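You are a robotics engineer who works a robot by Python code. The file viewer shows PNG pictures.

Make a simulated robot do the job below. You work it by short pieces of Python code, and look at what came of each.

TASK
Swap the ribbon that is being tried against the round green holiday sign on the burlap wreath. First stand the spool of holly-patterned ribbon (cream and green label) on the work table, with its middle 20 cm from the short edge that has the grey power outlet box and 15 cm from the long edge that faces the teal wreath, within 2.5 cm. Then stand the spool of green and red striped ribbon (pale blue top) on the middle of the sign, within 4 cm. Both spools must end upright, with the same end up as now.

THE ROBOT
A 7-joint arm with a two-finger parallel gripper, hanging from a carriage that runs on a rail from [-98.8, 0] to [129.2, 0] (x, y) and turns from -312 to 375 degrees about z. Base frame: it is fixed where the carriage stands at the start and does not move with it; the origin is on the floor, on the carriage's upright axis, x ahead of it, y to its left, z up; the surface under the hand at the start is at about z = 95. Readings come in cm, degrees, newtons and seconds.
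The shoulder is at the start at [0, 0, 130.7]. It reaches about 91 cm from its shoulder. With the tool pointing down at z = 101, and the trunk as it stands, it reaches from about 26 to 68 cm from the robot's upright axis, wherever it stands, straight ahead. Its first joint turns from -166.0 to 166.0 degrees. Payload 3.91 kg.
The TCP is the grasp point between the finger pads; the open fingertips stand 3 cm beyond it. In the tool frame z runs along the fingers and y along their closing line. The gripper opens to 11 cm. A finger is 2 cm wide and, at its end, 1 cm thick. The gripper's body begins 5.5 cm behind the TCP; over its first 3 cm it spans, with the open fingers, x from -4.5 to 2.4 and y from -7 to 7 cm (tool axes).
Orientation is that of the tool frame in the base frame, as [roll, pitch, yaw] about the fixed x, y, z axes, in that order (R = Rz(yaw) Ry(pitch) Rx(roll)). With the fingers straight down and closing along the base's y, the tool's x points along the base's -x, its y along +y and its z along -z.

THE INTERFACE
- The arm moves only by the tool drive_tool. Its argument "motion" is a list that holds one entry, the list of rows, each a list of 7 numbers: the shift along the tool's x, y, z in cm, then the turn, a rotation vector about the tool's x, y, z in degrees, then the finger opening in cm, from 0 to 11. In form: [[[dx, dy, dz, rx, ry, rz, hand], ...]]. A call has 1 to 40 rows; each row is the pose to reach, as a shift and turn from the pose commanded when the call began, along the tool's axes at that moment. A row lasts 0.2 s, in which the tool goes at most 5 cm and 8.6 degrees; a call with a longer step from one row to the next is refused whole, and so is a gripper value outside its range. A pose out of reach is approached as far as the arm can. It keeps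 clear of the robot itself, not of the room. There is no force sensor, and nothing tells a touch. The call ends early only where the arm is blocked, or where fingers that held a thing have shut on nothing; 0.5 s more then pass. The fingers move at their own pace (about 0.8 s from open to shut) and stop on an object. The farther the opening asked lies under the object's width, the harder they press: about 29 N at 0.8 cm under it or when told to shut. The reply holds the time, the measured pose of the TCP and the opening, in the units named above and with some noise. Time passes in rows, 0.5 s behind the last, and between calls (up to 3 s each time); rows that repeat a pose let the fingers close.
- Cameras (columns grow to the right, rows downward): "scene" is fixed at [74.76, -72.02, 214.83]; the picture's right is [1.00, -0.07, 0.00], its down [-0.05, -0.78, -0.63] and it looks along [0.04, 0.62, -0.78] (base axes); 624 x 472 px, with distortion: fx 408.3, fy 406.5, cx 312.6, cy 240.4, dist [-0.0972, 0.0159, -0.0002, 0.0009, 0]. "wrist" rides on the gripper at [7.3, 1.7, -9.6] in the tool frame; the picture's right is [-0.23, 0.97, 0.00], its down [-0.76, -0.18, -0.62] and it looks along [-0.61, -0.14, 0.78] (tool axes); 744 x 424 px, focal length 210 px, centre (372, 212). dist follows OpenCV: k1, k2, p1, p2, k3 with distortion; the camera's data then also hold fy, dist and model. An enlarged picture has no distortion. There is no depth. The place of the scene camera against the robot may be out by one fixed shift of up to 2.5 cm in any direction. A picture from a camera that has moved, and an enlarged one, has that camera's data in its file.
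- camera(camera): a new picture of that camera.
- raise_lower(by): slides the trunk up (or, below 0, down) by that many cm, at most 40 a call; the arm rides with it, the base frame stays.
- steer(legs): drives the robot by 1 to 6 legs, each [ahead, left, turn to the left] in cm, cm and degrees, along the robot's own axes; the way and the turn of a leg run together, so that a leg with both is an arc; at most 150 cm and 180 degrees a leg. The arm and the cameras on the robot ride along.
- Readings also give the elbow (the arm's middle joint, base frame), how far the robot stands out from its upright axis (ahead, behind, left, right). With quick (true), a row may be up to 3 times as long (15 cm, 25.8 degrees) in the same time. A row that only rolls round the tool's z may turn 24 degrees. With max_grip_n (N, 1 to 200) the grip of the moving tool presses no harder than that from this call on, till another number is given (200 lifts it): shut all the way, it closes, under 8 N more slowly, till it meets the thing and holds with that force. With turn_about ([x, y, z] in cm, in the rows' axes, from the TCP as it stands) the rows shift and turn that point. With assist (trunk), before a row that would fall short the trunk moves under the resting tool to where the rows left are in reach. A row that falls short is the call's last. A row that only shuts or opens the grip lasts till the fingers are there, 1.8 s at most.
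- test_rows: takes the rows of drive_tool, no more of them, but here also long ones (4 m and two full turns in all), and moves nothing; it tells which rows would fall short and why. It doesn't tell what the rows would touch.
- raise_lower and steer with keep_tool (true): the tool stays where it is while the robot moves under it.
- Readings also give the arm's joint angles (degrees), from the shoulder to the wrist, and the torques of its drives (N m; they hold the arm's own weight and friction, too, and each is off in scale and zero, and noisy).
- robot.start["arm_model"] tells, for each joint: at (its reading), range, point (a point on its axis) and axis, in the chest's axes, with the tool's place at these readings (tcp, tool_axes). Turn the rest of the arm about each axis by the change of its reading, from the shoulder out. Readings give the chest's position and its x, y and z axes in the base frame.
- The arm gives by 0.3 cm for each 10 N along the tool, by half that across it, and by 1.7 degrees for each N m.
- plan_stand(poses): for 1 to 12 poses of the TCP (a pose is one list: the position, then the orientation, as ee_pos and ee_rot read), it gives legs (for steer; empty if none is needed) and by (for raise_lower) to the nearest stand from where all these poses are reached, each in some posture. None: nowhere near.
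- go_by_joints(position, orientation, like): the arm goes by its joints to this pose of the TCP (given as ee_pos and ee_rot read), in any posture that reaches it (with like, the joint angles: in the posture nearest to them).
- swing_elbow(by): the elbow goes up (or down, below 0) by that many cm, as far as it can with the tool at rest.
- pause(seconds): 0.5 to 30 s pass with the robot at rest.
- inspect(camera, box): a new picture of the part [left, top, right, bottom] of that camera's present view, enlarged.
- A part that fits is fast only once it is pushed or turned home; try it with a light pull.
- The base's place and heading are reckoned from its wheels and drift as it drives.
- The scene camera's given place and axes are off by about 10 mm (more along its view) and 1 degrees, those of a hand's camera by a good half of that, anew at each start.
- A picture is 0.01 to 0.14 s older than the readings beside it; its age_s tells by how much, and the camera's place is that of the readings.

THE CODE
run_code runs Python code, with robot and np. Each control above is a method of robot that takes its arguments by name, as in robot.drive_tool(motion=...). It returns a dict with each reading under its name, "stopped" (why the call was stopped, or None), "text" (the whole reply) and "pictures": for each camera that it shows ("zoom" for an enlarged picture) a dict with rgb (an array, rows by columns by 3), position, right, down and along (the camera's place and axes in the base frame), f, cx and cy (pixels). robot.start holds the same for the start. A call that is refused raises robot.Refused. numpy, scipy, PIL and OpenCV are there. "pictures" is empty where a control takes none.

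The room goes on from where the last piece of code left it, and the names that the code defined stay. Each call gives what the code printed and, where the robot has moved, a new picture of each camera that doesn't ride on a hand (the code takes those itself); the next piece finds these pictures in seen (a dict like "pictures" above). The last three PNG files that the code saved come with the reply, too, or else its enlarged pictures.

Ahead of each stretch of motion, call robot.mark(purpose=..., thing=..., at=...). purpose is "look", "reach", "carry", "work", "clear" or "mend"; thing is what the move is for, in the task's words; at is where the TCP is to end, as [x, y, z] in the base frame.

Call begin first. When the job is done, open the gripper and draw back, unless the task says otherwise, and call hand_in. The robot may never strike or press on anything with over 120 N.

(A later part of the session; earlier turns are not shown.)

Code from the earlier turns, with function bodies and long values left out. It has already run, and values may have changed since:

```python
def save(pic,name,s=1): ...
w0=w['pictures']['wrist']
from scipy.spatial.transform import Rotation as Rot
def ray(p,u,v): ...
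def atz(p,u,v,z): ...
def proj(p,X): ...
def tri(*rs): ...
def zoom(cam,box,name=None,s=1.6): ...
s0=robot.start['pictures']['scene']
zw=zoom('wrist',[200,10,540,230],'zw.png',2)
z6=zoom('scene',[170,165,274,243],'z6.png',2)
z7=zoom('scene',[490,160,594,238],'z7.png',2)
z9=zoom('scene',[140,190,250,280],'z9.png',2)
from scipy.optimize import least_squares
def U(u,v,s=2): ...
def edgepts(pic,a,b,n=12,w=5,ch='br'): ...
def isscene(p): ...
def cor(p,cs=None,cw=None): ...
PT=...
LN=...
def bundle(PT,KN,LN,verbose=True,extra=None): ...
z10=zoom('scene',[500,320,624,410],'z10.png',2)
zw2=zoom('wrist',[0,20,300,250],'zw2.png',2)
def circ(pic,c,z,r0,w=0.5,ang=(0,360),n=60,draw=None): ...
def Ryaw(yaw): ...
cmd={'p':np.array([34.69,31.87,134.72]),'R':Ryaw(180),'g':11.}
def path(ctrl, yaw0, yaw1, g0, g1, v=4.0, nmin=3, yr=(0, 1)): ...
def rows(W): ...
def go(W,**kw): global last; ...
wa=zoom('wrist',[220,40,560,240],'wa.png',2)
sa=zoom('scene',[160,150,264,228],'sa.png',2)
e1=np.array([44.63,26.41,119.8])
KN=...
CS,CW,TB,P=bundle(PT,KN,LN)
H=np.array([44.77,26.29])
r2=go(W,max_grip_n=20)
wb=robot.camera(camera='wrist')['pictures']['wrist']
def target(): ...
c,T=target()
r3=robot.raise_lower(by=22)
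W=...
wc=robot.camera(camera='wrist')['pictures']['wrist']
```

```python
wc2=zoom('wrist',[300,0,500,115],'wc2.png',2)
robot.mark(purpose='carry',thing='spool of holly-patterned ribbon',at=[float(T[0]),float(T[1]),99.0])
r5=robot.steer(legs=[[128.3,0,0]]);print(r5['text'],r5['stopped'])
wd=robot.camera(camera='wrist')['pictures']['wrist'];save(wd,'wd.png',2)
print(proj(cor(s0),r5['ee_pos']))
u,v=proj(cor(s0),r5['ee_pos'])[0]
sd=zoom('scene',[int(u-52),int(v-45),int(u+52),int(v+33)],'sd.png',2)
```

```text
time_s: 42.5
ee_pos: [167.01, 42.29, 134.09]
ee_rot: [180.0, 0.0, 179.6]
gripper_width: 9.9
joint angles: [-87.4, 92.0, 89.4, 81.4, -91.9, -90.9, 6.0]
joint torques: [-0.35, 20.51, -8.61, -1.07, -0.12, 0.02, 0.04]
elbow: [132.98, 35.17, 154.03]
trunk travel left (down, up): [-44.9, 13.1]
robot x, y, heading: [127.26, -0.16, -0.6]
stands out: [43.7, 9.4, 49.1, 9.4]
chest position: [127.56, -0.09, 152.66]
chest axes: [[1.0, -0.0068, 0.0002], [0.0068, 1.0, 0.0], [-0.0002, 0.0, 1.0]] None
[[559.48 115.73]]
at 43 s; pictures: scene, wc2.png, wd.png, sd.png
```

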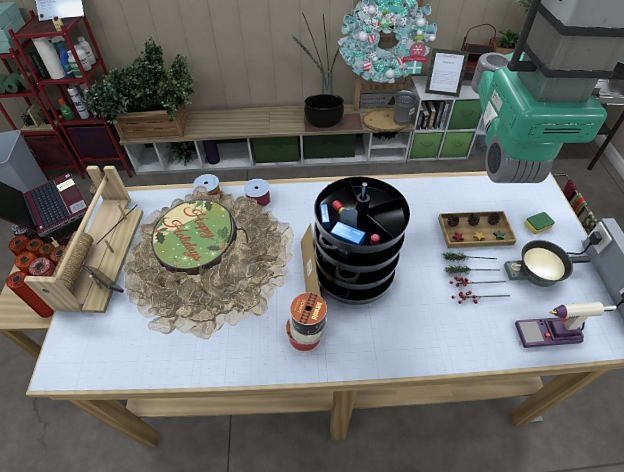

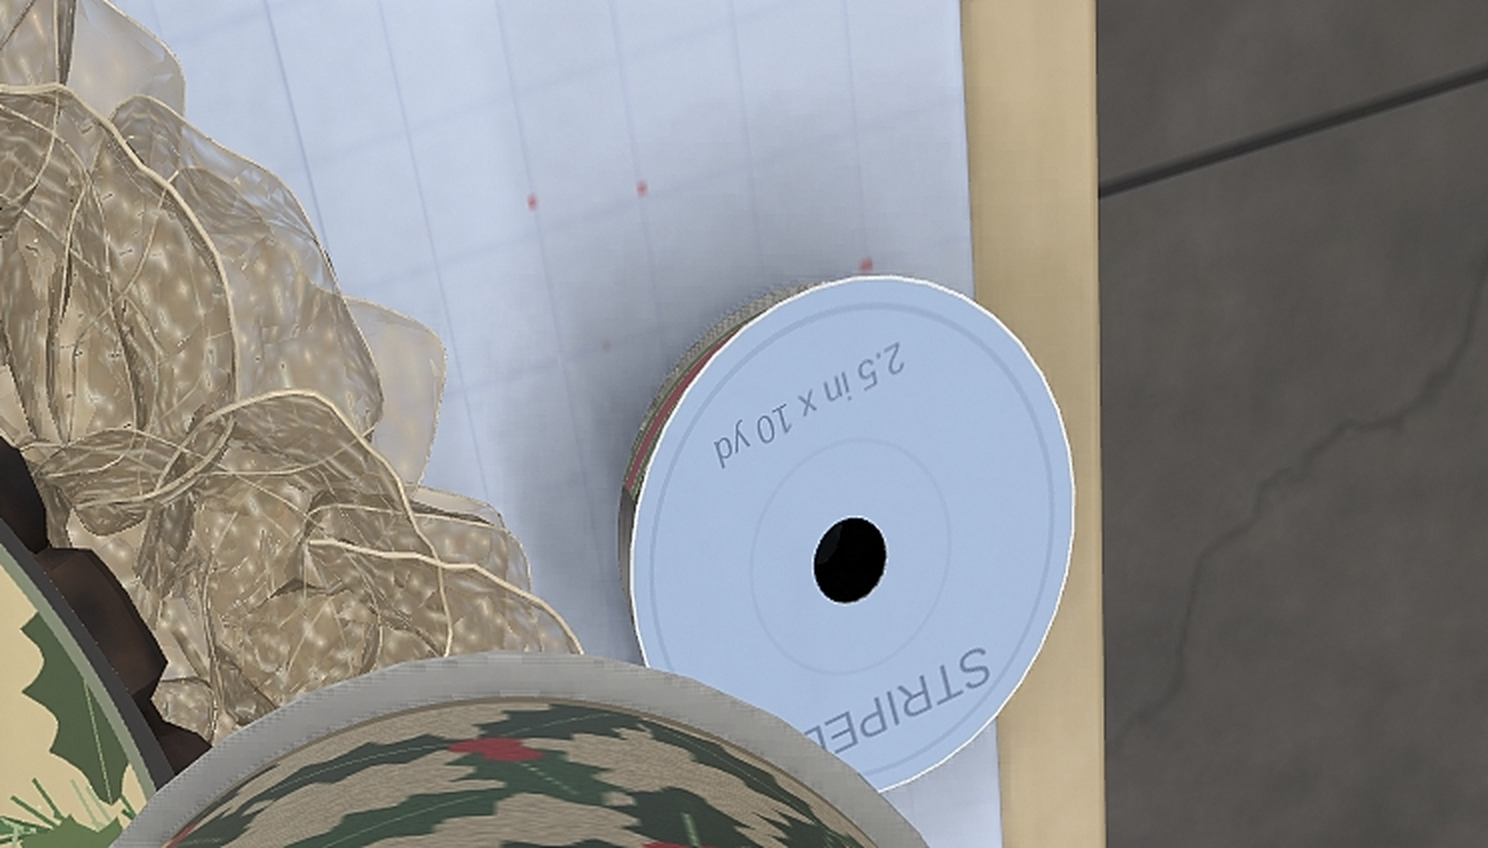

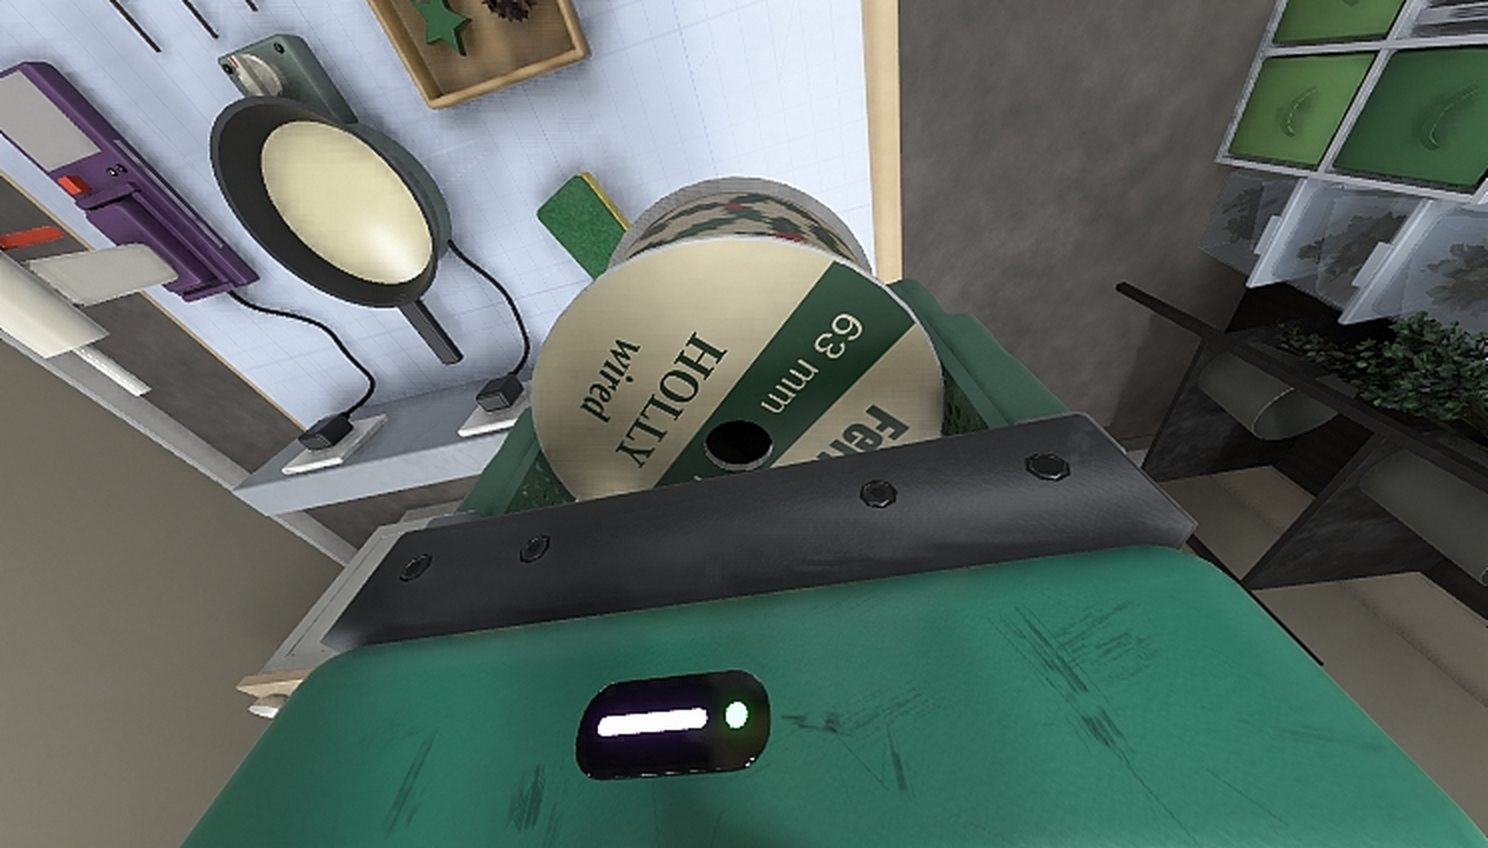

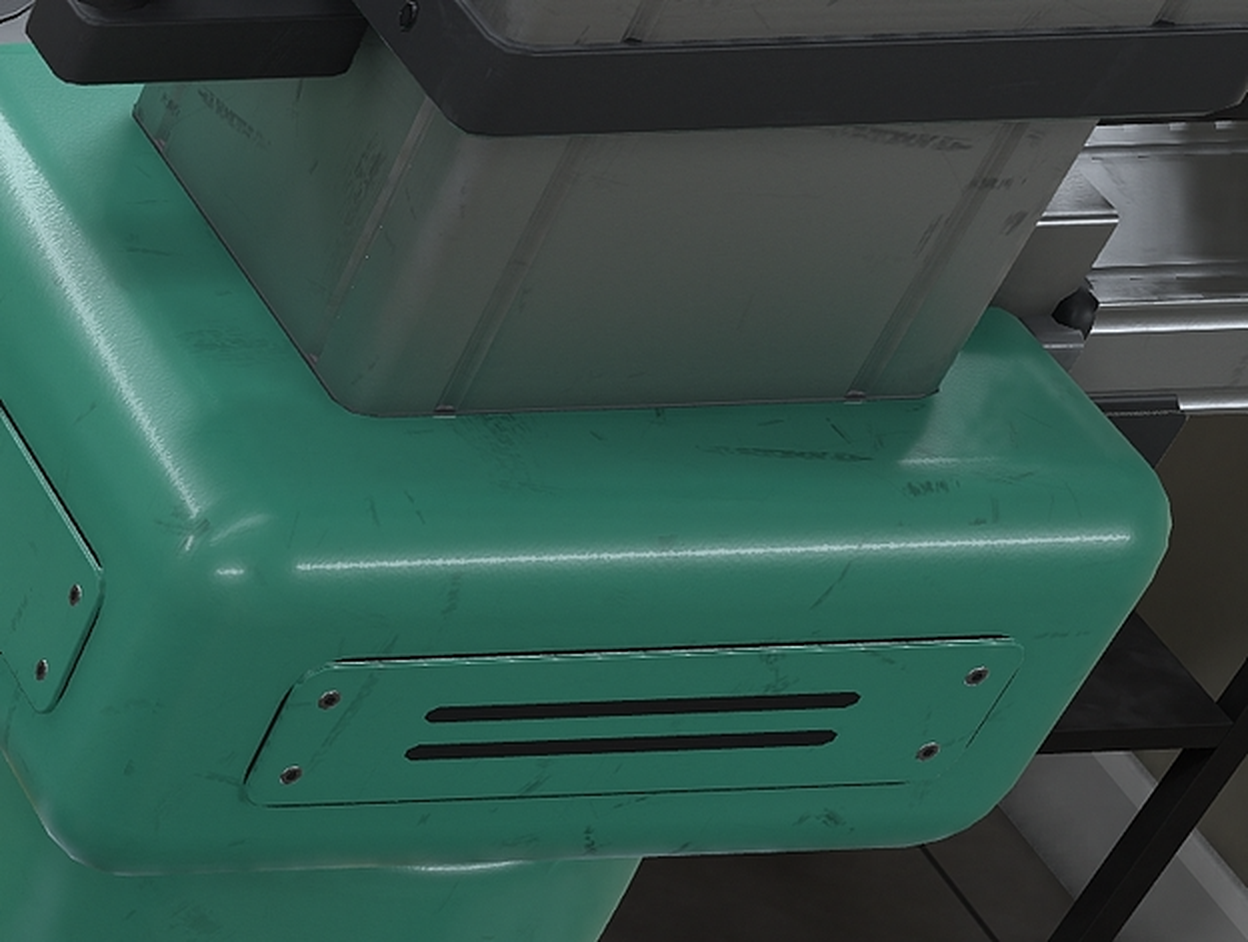

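```python
wd2=zoom('wrist',[180,0,460,160],'wd2.png',2)
wd3=zoom('wrist',[60,120,300,260],'wd3.png',2)
sd2=zoom('scene',[470,190,574,290],'sd2.png',2)
```

```text
at 43 s; pictures: wd2.png, wd3.png, sd2.png
```

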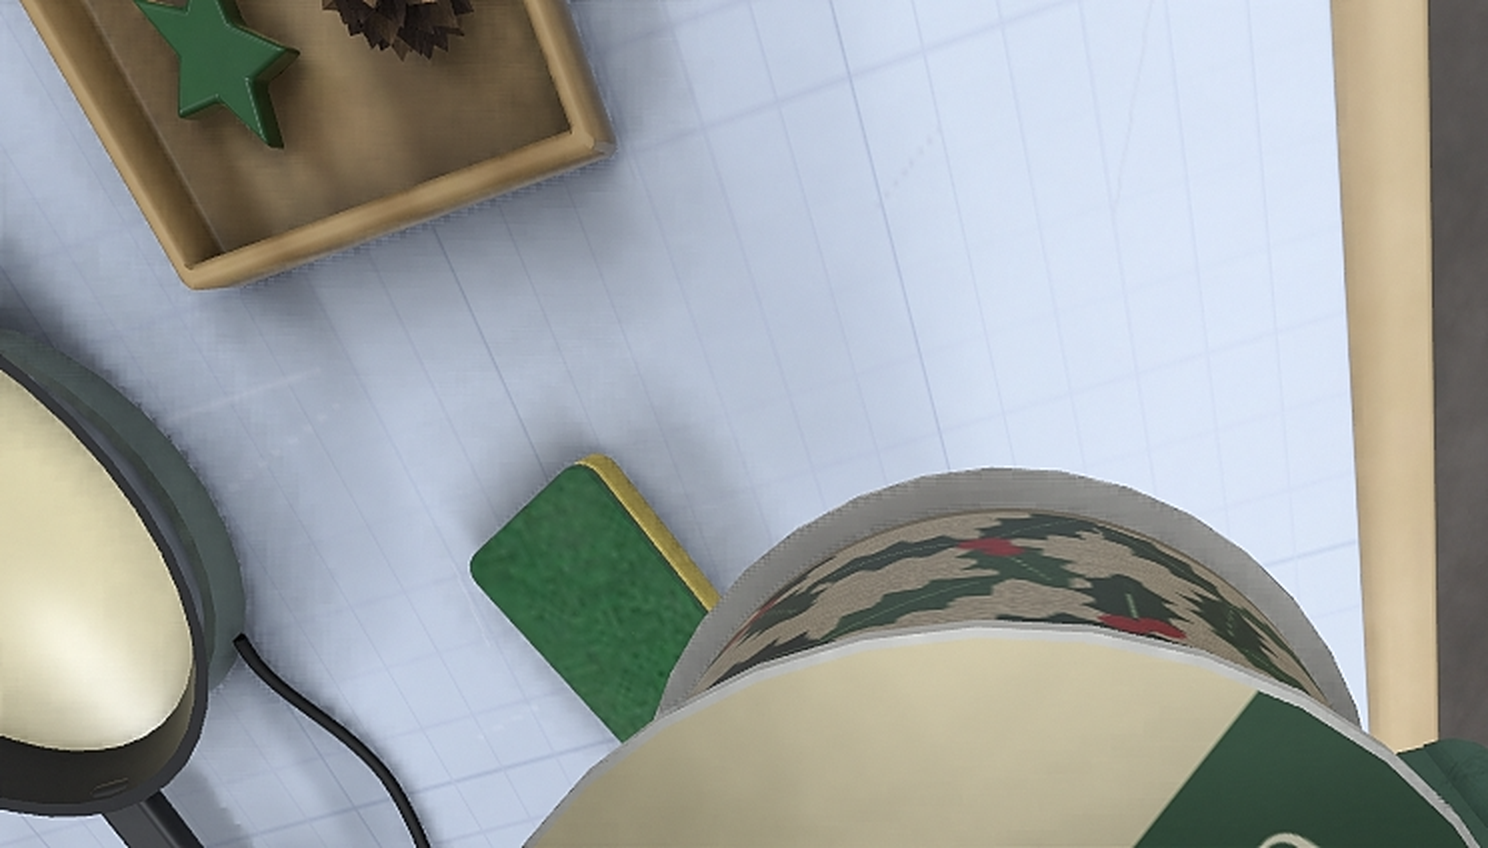

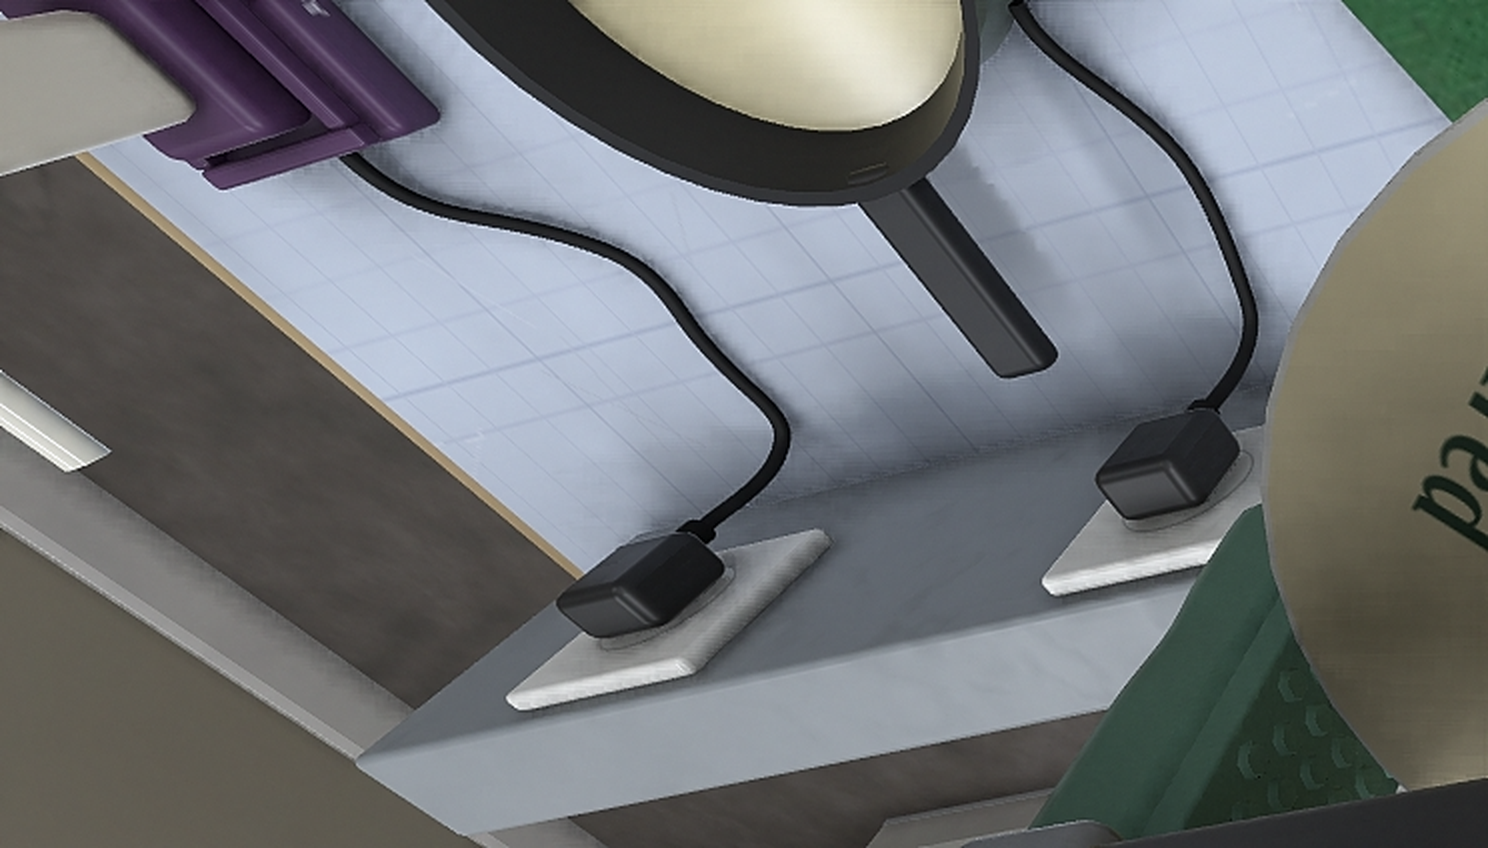

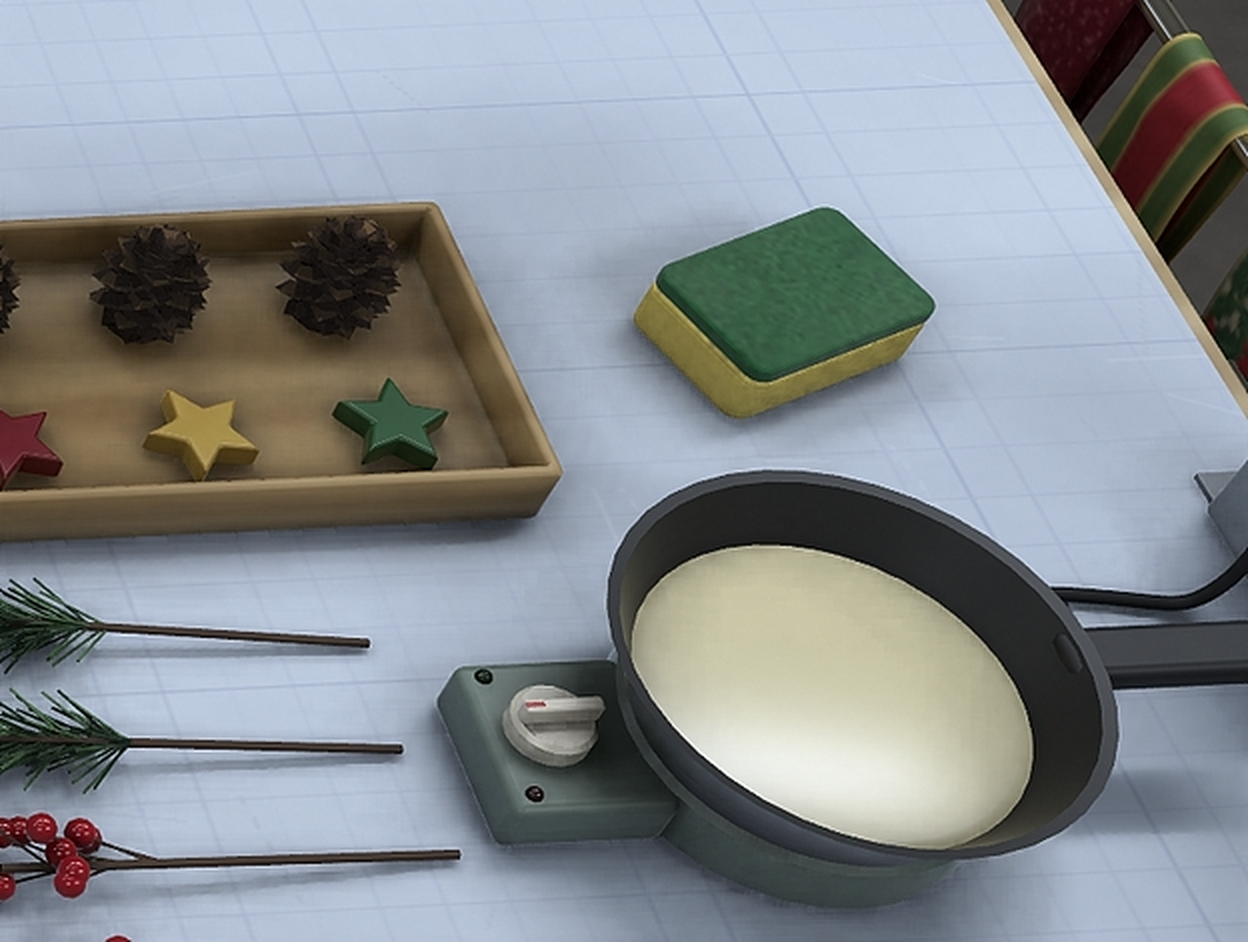

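```python
zt=TB[0]
A=lambda p,u,v,z=None:atz(cor(p),*U(u,v),zt if z is None else z)[:2]
print('bold x-line scene',A(z7,0,511),A(z7,878,471),' wrist',A(wd2,833,0),A(wd2,947,465))
print('bold y-line scene',A(z7,381,209),A(z7,608,620),A(z10,1145,420),' wrist',A(wd2,1358,541),A(wd2,1275,561),A(wd3,1447,118),A(wd3,390,398))
print('bold2 y-line scene',A(z7,0,405),A(z7,108,612),' wrist',A(wd2,690,147),A(wd2,1100,12))
print('mat far scene',A(z7,0,224),A(z7,708,194),' wrist',A(wd2,1330,0),A(wd2,1369,720))
print('wood far scene',A(z7,0,176,zt-.3),A(z7,697,146,zt-.3),' wrist',A(wd2,1428,0,zt-.3),A(wd2,1438,735,zt-.3))
print('mat near scene',A(z10,10,484),A(z10,1237,418),' wrist',A(wd3,90,152),A(wd3,583,573))
print('sponge',tri(ray(cor(sd2),*U(659,277)),ray(cor(wd2),*U(576,465))),A(sd2,828,209,97.7),A(sd2,659,277,97.7))
print('tray',tri(ray(cor(sd2),*U(433,205)),ray(cor(wd2),*U(594,149))))
print('star',tri(ray(cor(sd2),*U(389,379)),ray(cor(wd2),*U(291,50))),tri(ray(cor(sd2),*U(446,411)),ray(cor(wd2),*U(271,146))))
print('spool in hand',atz(cor(wd),*U(739,444),r5['ee_pos'][2]+2.1)-r5['ee_pos'])
```

```text
bold x-line scene [153.44  39.45] [186.48  39.35]  wrist [153.51  40.19] [166.57  40.01]
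bold y-line scene [173.6   54.54] [173.48  32.68] [173.17 -30.42]  wrist [173.2   55.22] [173.11  51.91] [173.09  22.74] [172.8  -29.17]
bold2 y-line scene [155.25  44.88] [155.68  34.23]  wrist [155.61  34.35] [155.85  48.26]
mat far scene [158.5  54.7] [186.64  54.53]  wrist [157.37  55.33] [180.57  55.25]
wood far scene [159.61  57.74] [187.67  57.62]  wrist [158.12  58.41] [182.14  58.28]
mat near scene [134.   -30.34] [176.31 -30.53]  wrist [161.02 -29.61] [183.19 -29.76]
sponge (array([163.12,  26.95,  97.32]), [0.28, 0.28]) [171.71  29.85] [163.13  26.56]
tray (array([155.33,  31.74,  97.17]), [0.23, 0.23])
star (array([150.83,  23.34,  96.  ]), [0.33, 0.33]) (array([152.57,  21.37,  96.11]), [0.25, 0.25])
spool in hand [0.11 0.15 2.1 ]
at 43 s; pictures: none, as the robot has not moved
```

```python
def meas(n=6):
    rs=[robot.camera(camera='wrist') for _ in range(n)]
    if 'ee_pos' not in rs[0]: return None
    return np.mean([r['ee_pos'] for r in rs],0),Rot.from_euler('xyz',[r['ee_rot'] for r in rs],degrees=True).mean()
m=meas();print(m and (m[0],m[1].as_euler('xyz',degrees=True)))
cmd.update(p=m[0] if m else np.array([167.01,42.29,134.03]),R=Ryaw(179.6))
TT=np.array([167.12,43.25])
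robot.mark(purpose='carry',thing='spool of holly-patterned ribbon',at=[167.1,43.25,99.0])
p0=cmd['p'].copy();zf=99.0
st=np.array([1,2.7,4,4.3,4.3,4.3,4.3,3.7,2.7,1.7,1.0,.6,.3,.15]);s=np.cumsum(st)/st.sum()
W=[(np.r_[p0[:2]+(TT-p0[:2])*min(1,k/.85),p0[2]+(zf-p0[2])*k],Ryaw(179.6),8.6) for k in s]
t=robot.test_rows(motion=[rows(W)])['text'];print(t)
if 'every row' in t:
    r6=go(W)
    we=robot.camera(camera='wrist')['pictures']['wrist'];save(we,'we.png',2)
    se=zoom('scene',[470,155,574,233],'se.png',2)
```

```text
None
every row is in reach
time_s: 45.7
ee_pos: [167.14, 43.28, 99.06]
ee_rot: [180.0, -0.1, 179.6]
gripper_width: 9.9
joint angles: [-73.6, 63.0, 102.2, 45.9, -77.3, -63.3, 21.7]
joint torques: [0.34, 20.37, -5.13, 0.49, -0.07, 0.2, -0.06]
elbow: [139.88, 29.0, 135.86]
joints allow a turn about the tool's z of: [150.0, -200.0]
trunk travel left (down, up): [-44.9, 13.1]
robot x, y, heading: [127.25, -0.16, -0.6]
stands out: [44.5, 9.4, 50.1, 9.4]
chest position: [127.54, -0.08, 152.67]
chest axes: [[1.0, -0.0068, 0.0], [0.0068, 1.0, 0.0], [0.0, 0.0, 1.0]] 
stopped: None
at 46 s; pictures: scene, we.png, se.png
```

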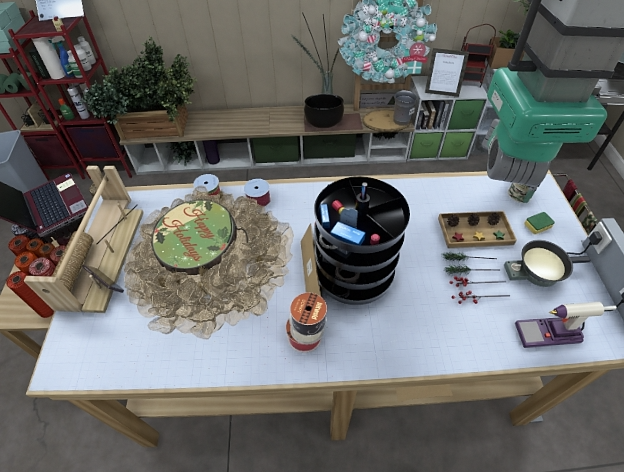

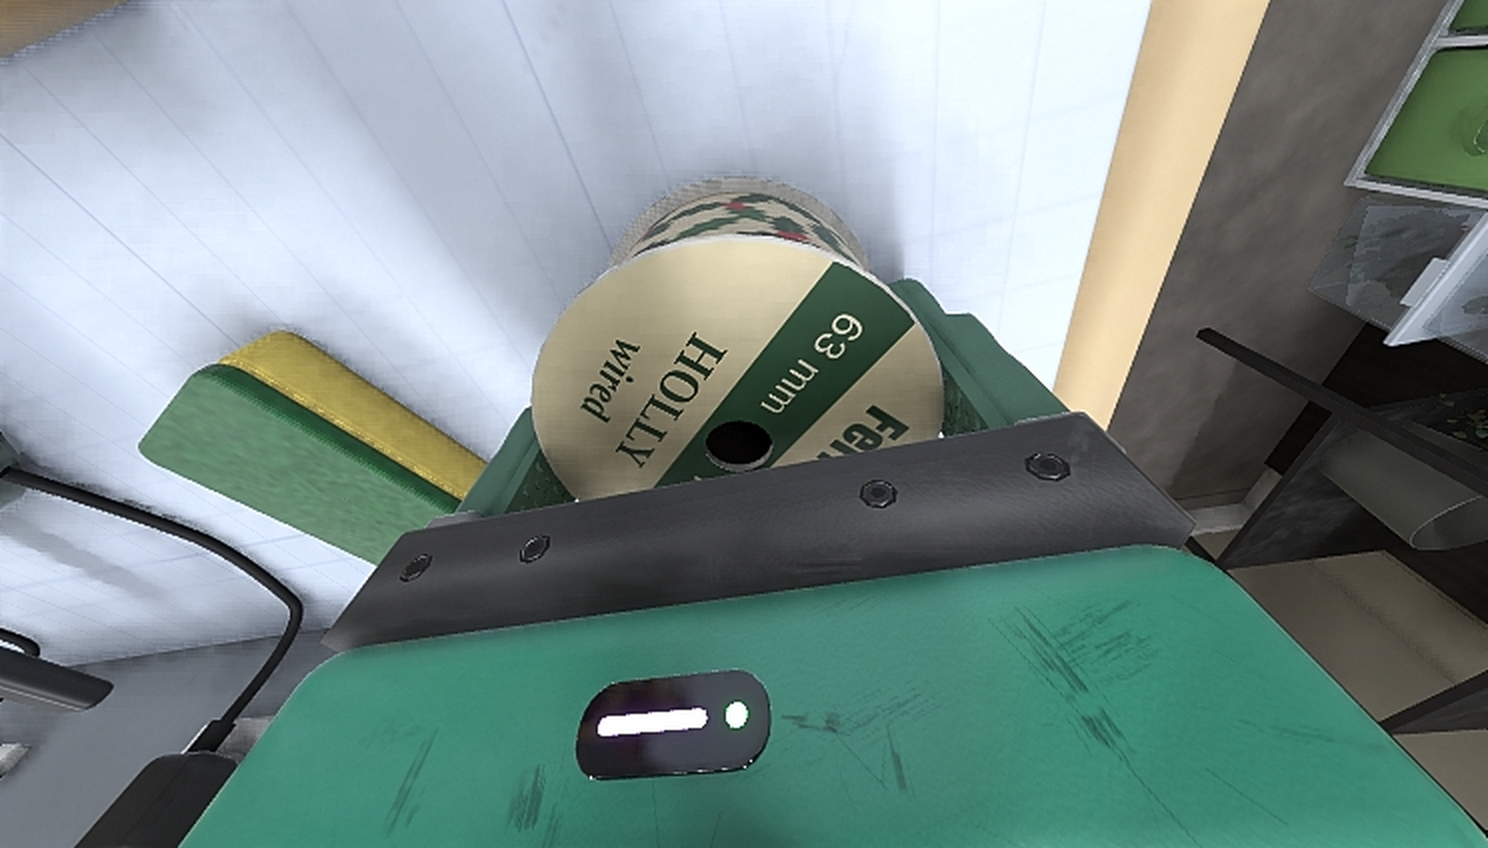

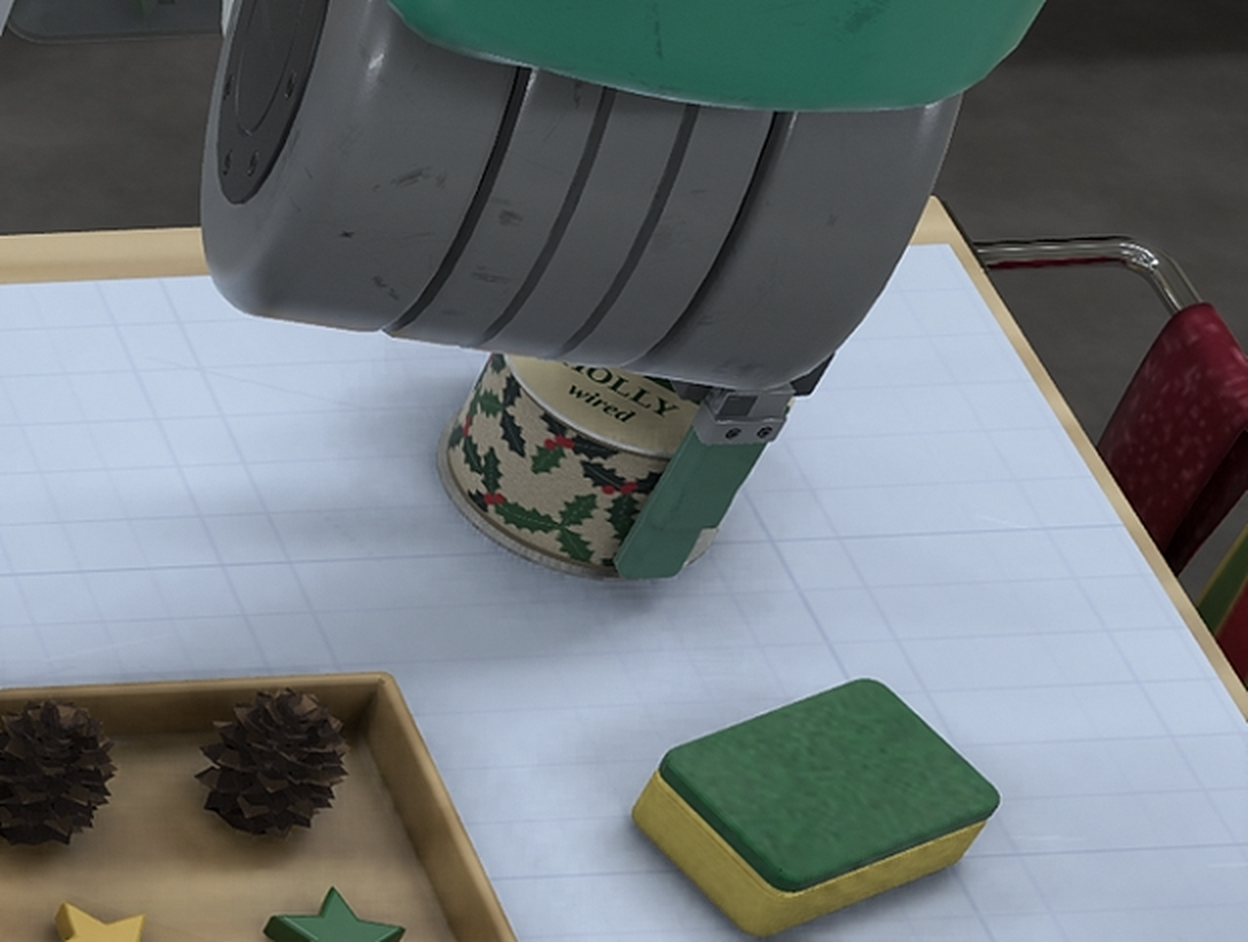

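```python
X=np.array([A(se,*q) for q in[(436,462),(446,497),(480,537),(540,569),(600,579),(718,535),(447,425)]])
s=least_squares(lambda x:np.linalg.norm(X-x[:2],axis=1)-5.0,[167,43]);c=A(se,936,196,zt-.3);print(s.x,s.fun,c,c-s.x)
print('mat far',A(we,1151,0),A(we,1056,390),'wood',A(we,1271,0,zt-.3),A(we,1109,428,zt-.3),'bold',A(we,503,0),A(we,612,235),'bold next',A(we,0,143),A(we,200,330),'ref',A(wd2,435,230),A(wd2,540,490))
# table height from the spacing of two lines seen from high and low
for z in(94.3,94.5,94.7,94.9): print(z,A(we,1151,0,z)[1]-A(we,0,143,z)[1],A(wd2,1330,0,z)[1]-A(wd2,435,230,z)[1], A(we,1151,0,z)[1]-A(we,503,0,z)[1],A(wd2,1330,0,z)[1]-A(wd2,870,151,z)[1])
```

```text
[167.45  42.67] [-0.03  0.02  0.1   0.05 -0.15  0.06 -0.03] [187.56  57.58] [20.11 14.91]
mat far [161.16  55.25] [173.02  55.32] wood [161.92  58.37] [176.15  58.3 ] bold [157.24  39.9 ] [162.86  40.11] bold next [156.24  24.26] [162.11  23.8 ] ref [155.42  24.91] [163.44  24.39]
94.3 31.902528397063172 30.689093995475755 15.7991004243056 15.326448312811202
94.5 31.474171944875106 30.565786883829524 15.586965306947896 15.264867476520415
94.7 31.045815492687048 30.442479772183287 15.374830189590192 15.20328664022962
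94.9 30.61745904049899 30.31917266053706 15.162695072232488 15.141705803938834
at 46 s; pictures: none, as the robot has not moved
```

```python
p0=cmd['p'].copy()
Q=np.array([127.55+25.3,50.5,130.0])
W=[(p0,cmd['R'],11.),(p0+[0,0,.8],cmd['R'],11.),(p0+[0,0,2.8],cmd['R'],11.),(p0+[0,0,5.3],cmd['R'],11.),(p0+[0,0,7.8],cmd['R'],11.)]
a=p0+[0,0,7.8];b=np.r_[p0[:2],122.]
st=np.array([.9,1,1,1,1,1,1,1,1,1,.9,.7,.3]);s=np.cumsum(st)/st.sum()
sy=np.array([.4,.8,1,1,1,1,1,1,1,1,.9,.7,.3]);sy=np.cumsum(sy)/sy.sum()
W+=[((1-k)**2*a+2*k*(1-k)*b+k*k*Q,Ryaw(179.6-90*j),11.) for k,j in zip(s,sy)]
t=robot.test_rows(motion=[rows(W+[(np.r_[Q[:2],99.0],W[-1][1],11),(np.r_[Q[:2],118],W[-1][1],11),(np.array([Q[0],20,118]),W[-1][1],11),(np.array([Q[0],20,112]),W[-1][1],11)])])['text'];print(t)
if 'every row' in t:
    robot.mark(purpose='clear',thing='spool of holly-patterned ribbon',at=[float(x) for x in Q])
    r7=go(W)
    wf=robot.camera(camera='wrist')['pictures']['wrist'];save(wf,'wf.png',2)
    sf=zoom('scene',[270,160,450,360],'sf.png',2)
```

```text
every row is in reach
time_s: 50.1
ee_pos: [152.9, 50.5, 130.07]
ee_rot: [-179.9, 0.1, 89.6]
gripper_width: 11.0
joint angles: [-105.4, 90.9, 94.4, 84.9, -91.4, -85.9, 110.5]
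joint torques: [-0.04, 19.79, -8.79, -0.61, -0.17, 0.1, 0.02]
elbow: [122.14, 35.43, 153.08]
joints allow a turn about the tool's z of: [60.0, -280.0]
trunk travel left (down, up): [-44.9, 13.1]
robot x, y, heading: [127.25, -0.16, -0.6]
stands out: [32.6, 12.6, 60.9, 9.4]
chest position: [127.54, -0.21, 152.86]
chest axes: [[1.0, -0.0068, 0.0], [0.0068, 1.0, 0.0001], [0.0, -0.0001, 1.0]] 
stopped: None
at 50 s; pictures: scene, wf.png, sf.png
```

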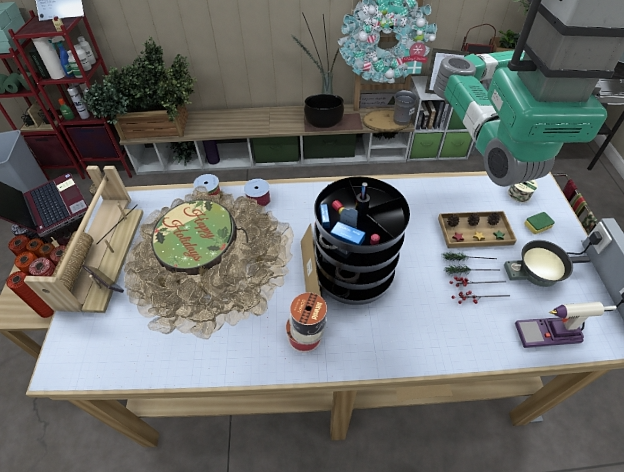

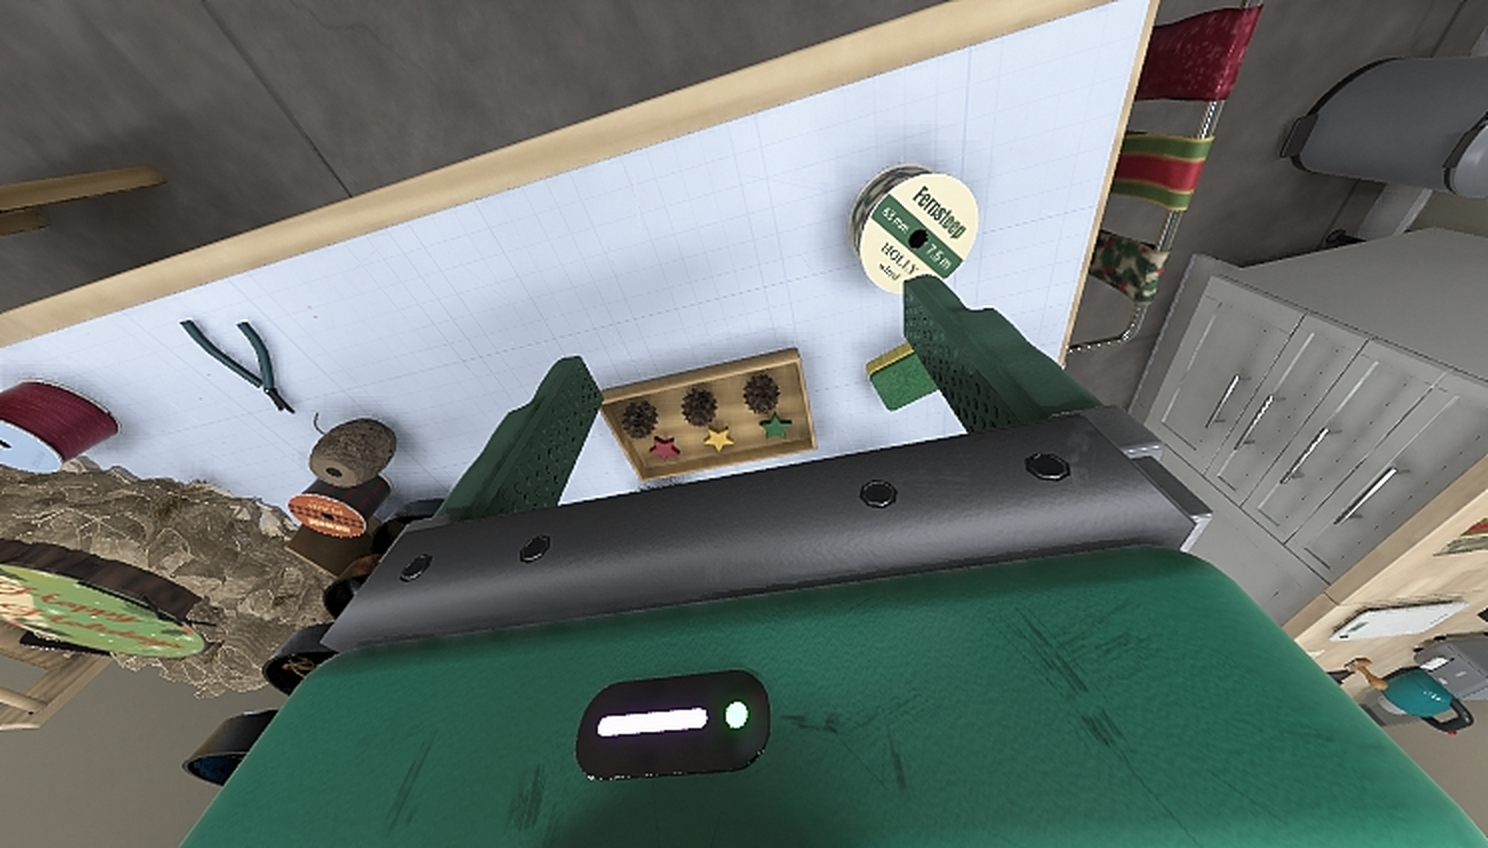

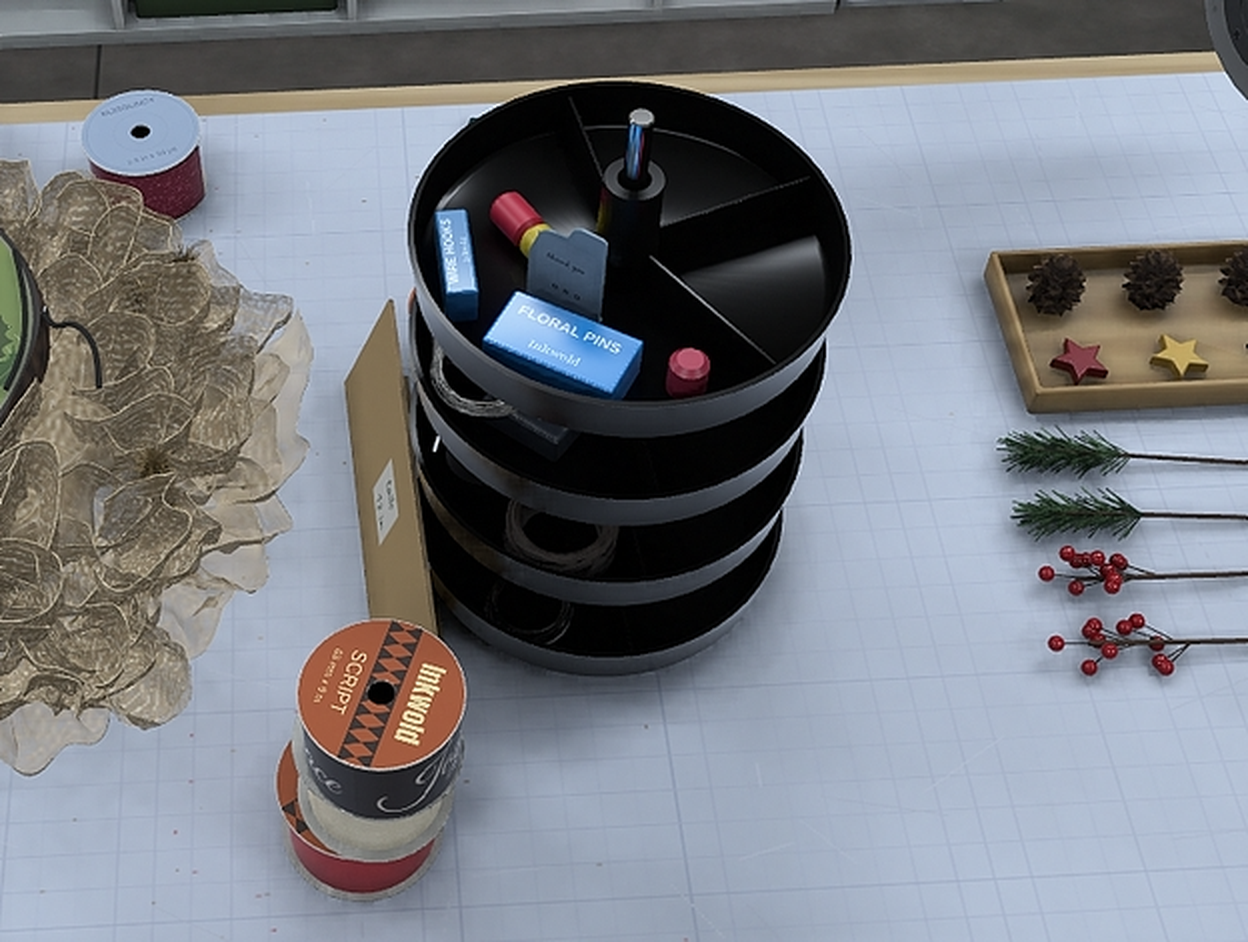

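```python
h=A(wf,918,238,101.2);print('holly',h,'right',A(wf,1158,0,94.5),A(wf,1066,368,94.5),'far',A(wf,950,0,94.5),A(wf,0,312,94.5))
robot.mark(purpose='reach',thing='spool of green and red striped ribbon',at=[38.5,50.7,99.3])
r8=robot.steer(legs=[[-114.6,0,0]]);print(r8['text'],r8['stopped'])
wg=robot.camera(camera='wrist')['pictures']['wrist'];save(wg,'wg.png',2)
wg2=zoom('wrist',[240,10,480,147],'wg2.png',2)
sg=zoom('scene',[150,95,280,205],'sg.png',2)
```

```text
holly [167.14  43.42] right [187.13  54.38] [187.53  20.29] far [171.56  58.35] [67.55 58.79]
time_s: 56.0
ee_pos: [38.66, 50.77, 130.07]
ee_rot: [-179.9, 0.3, 89.9]
gripper_width: 11.0
joint angles: [-105.4, 90.9, 94.4, 84.9, -91.4, -85.9, 110.5]
joint torques: [0.05, 19.65, -8.9, -0.35, -0.04, 0.01, 0.02]
elbow: [7.97, 35.18, 152.87]
trunk travel left (down, up): [-45.0, 13.0]
robot x, y, heading: [13.39, 0.06, -0.2]
stands out: [32.6, 12.6, 60.9, 9.4]
chest position: [13.49, 0.0, 152.73]
chest axes: [[1.0, -0.0018, 0.0001], [0.0018, 1.0, 0.0], [-0.0001, 0.0, 1.0]] None
at 56 s; pictures: scene, wg.png, wg2.png, sg.png
```

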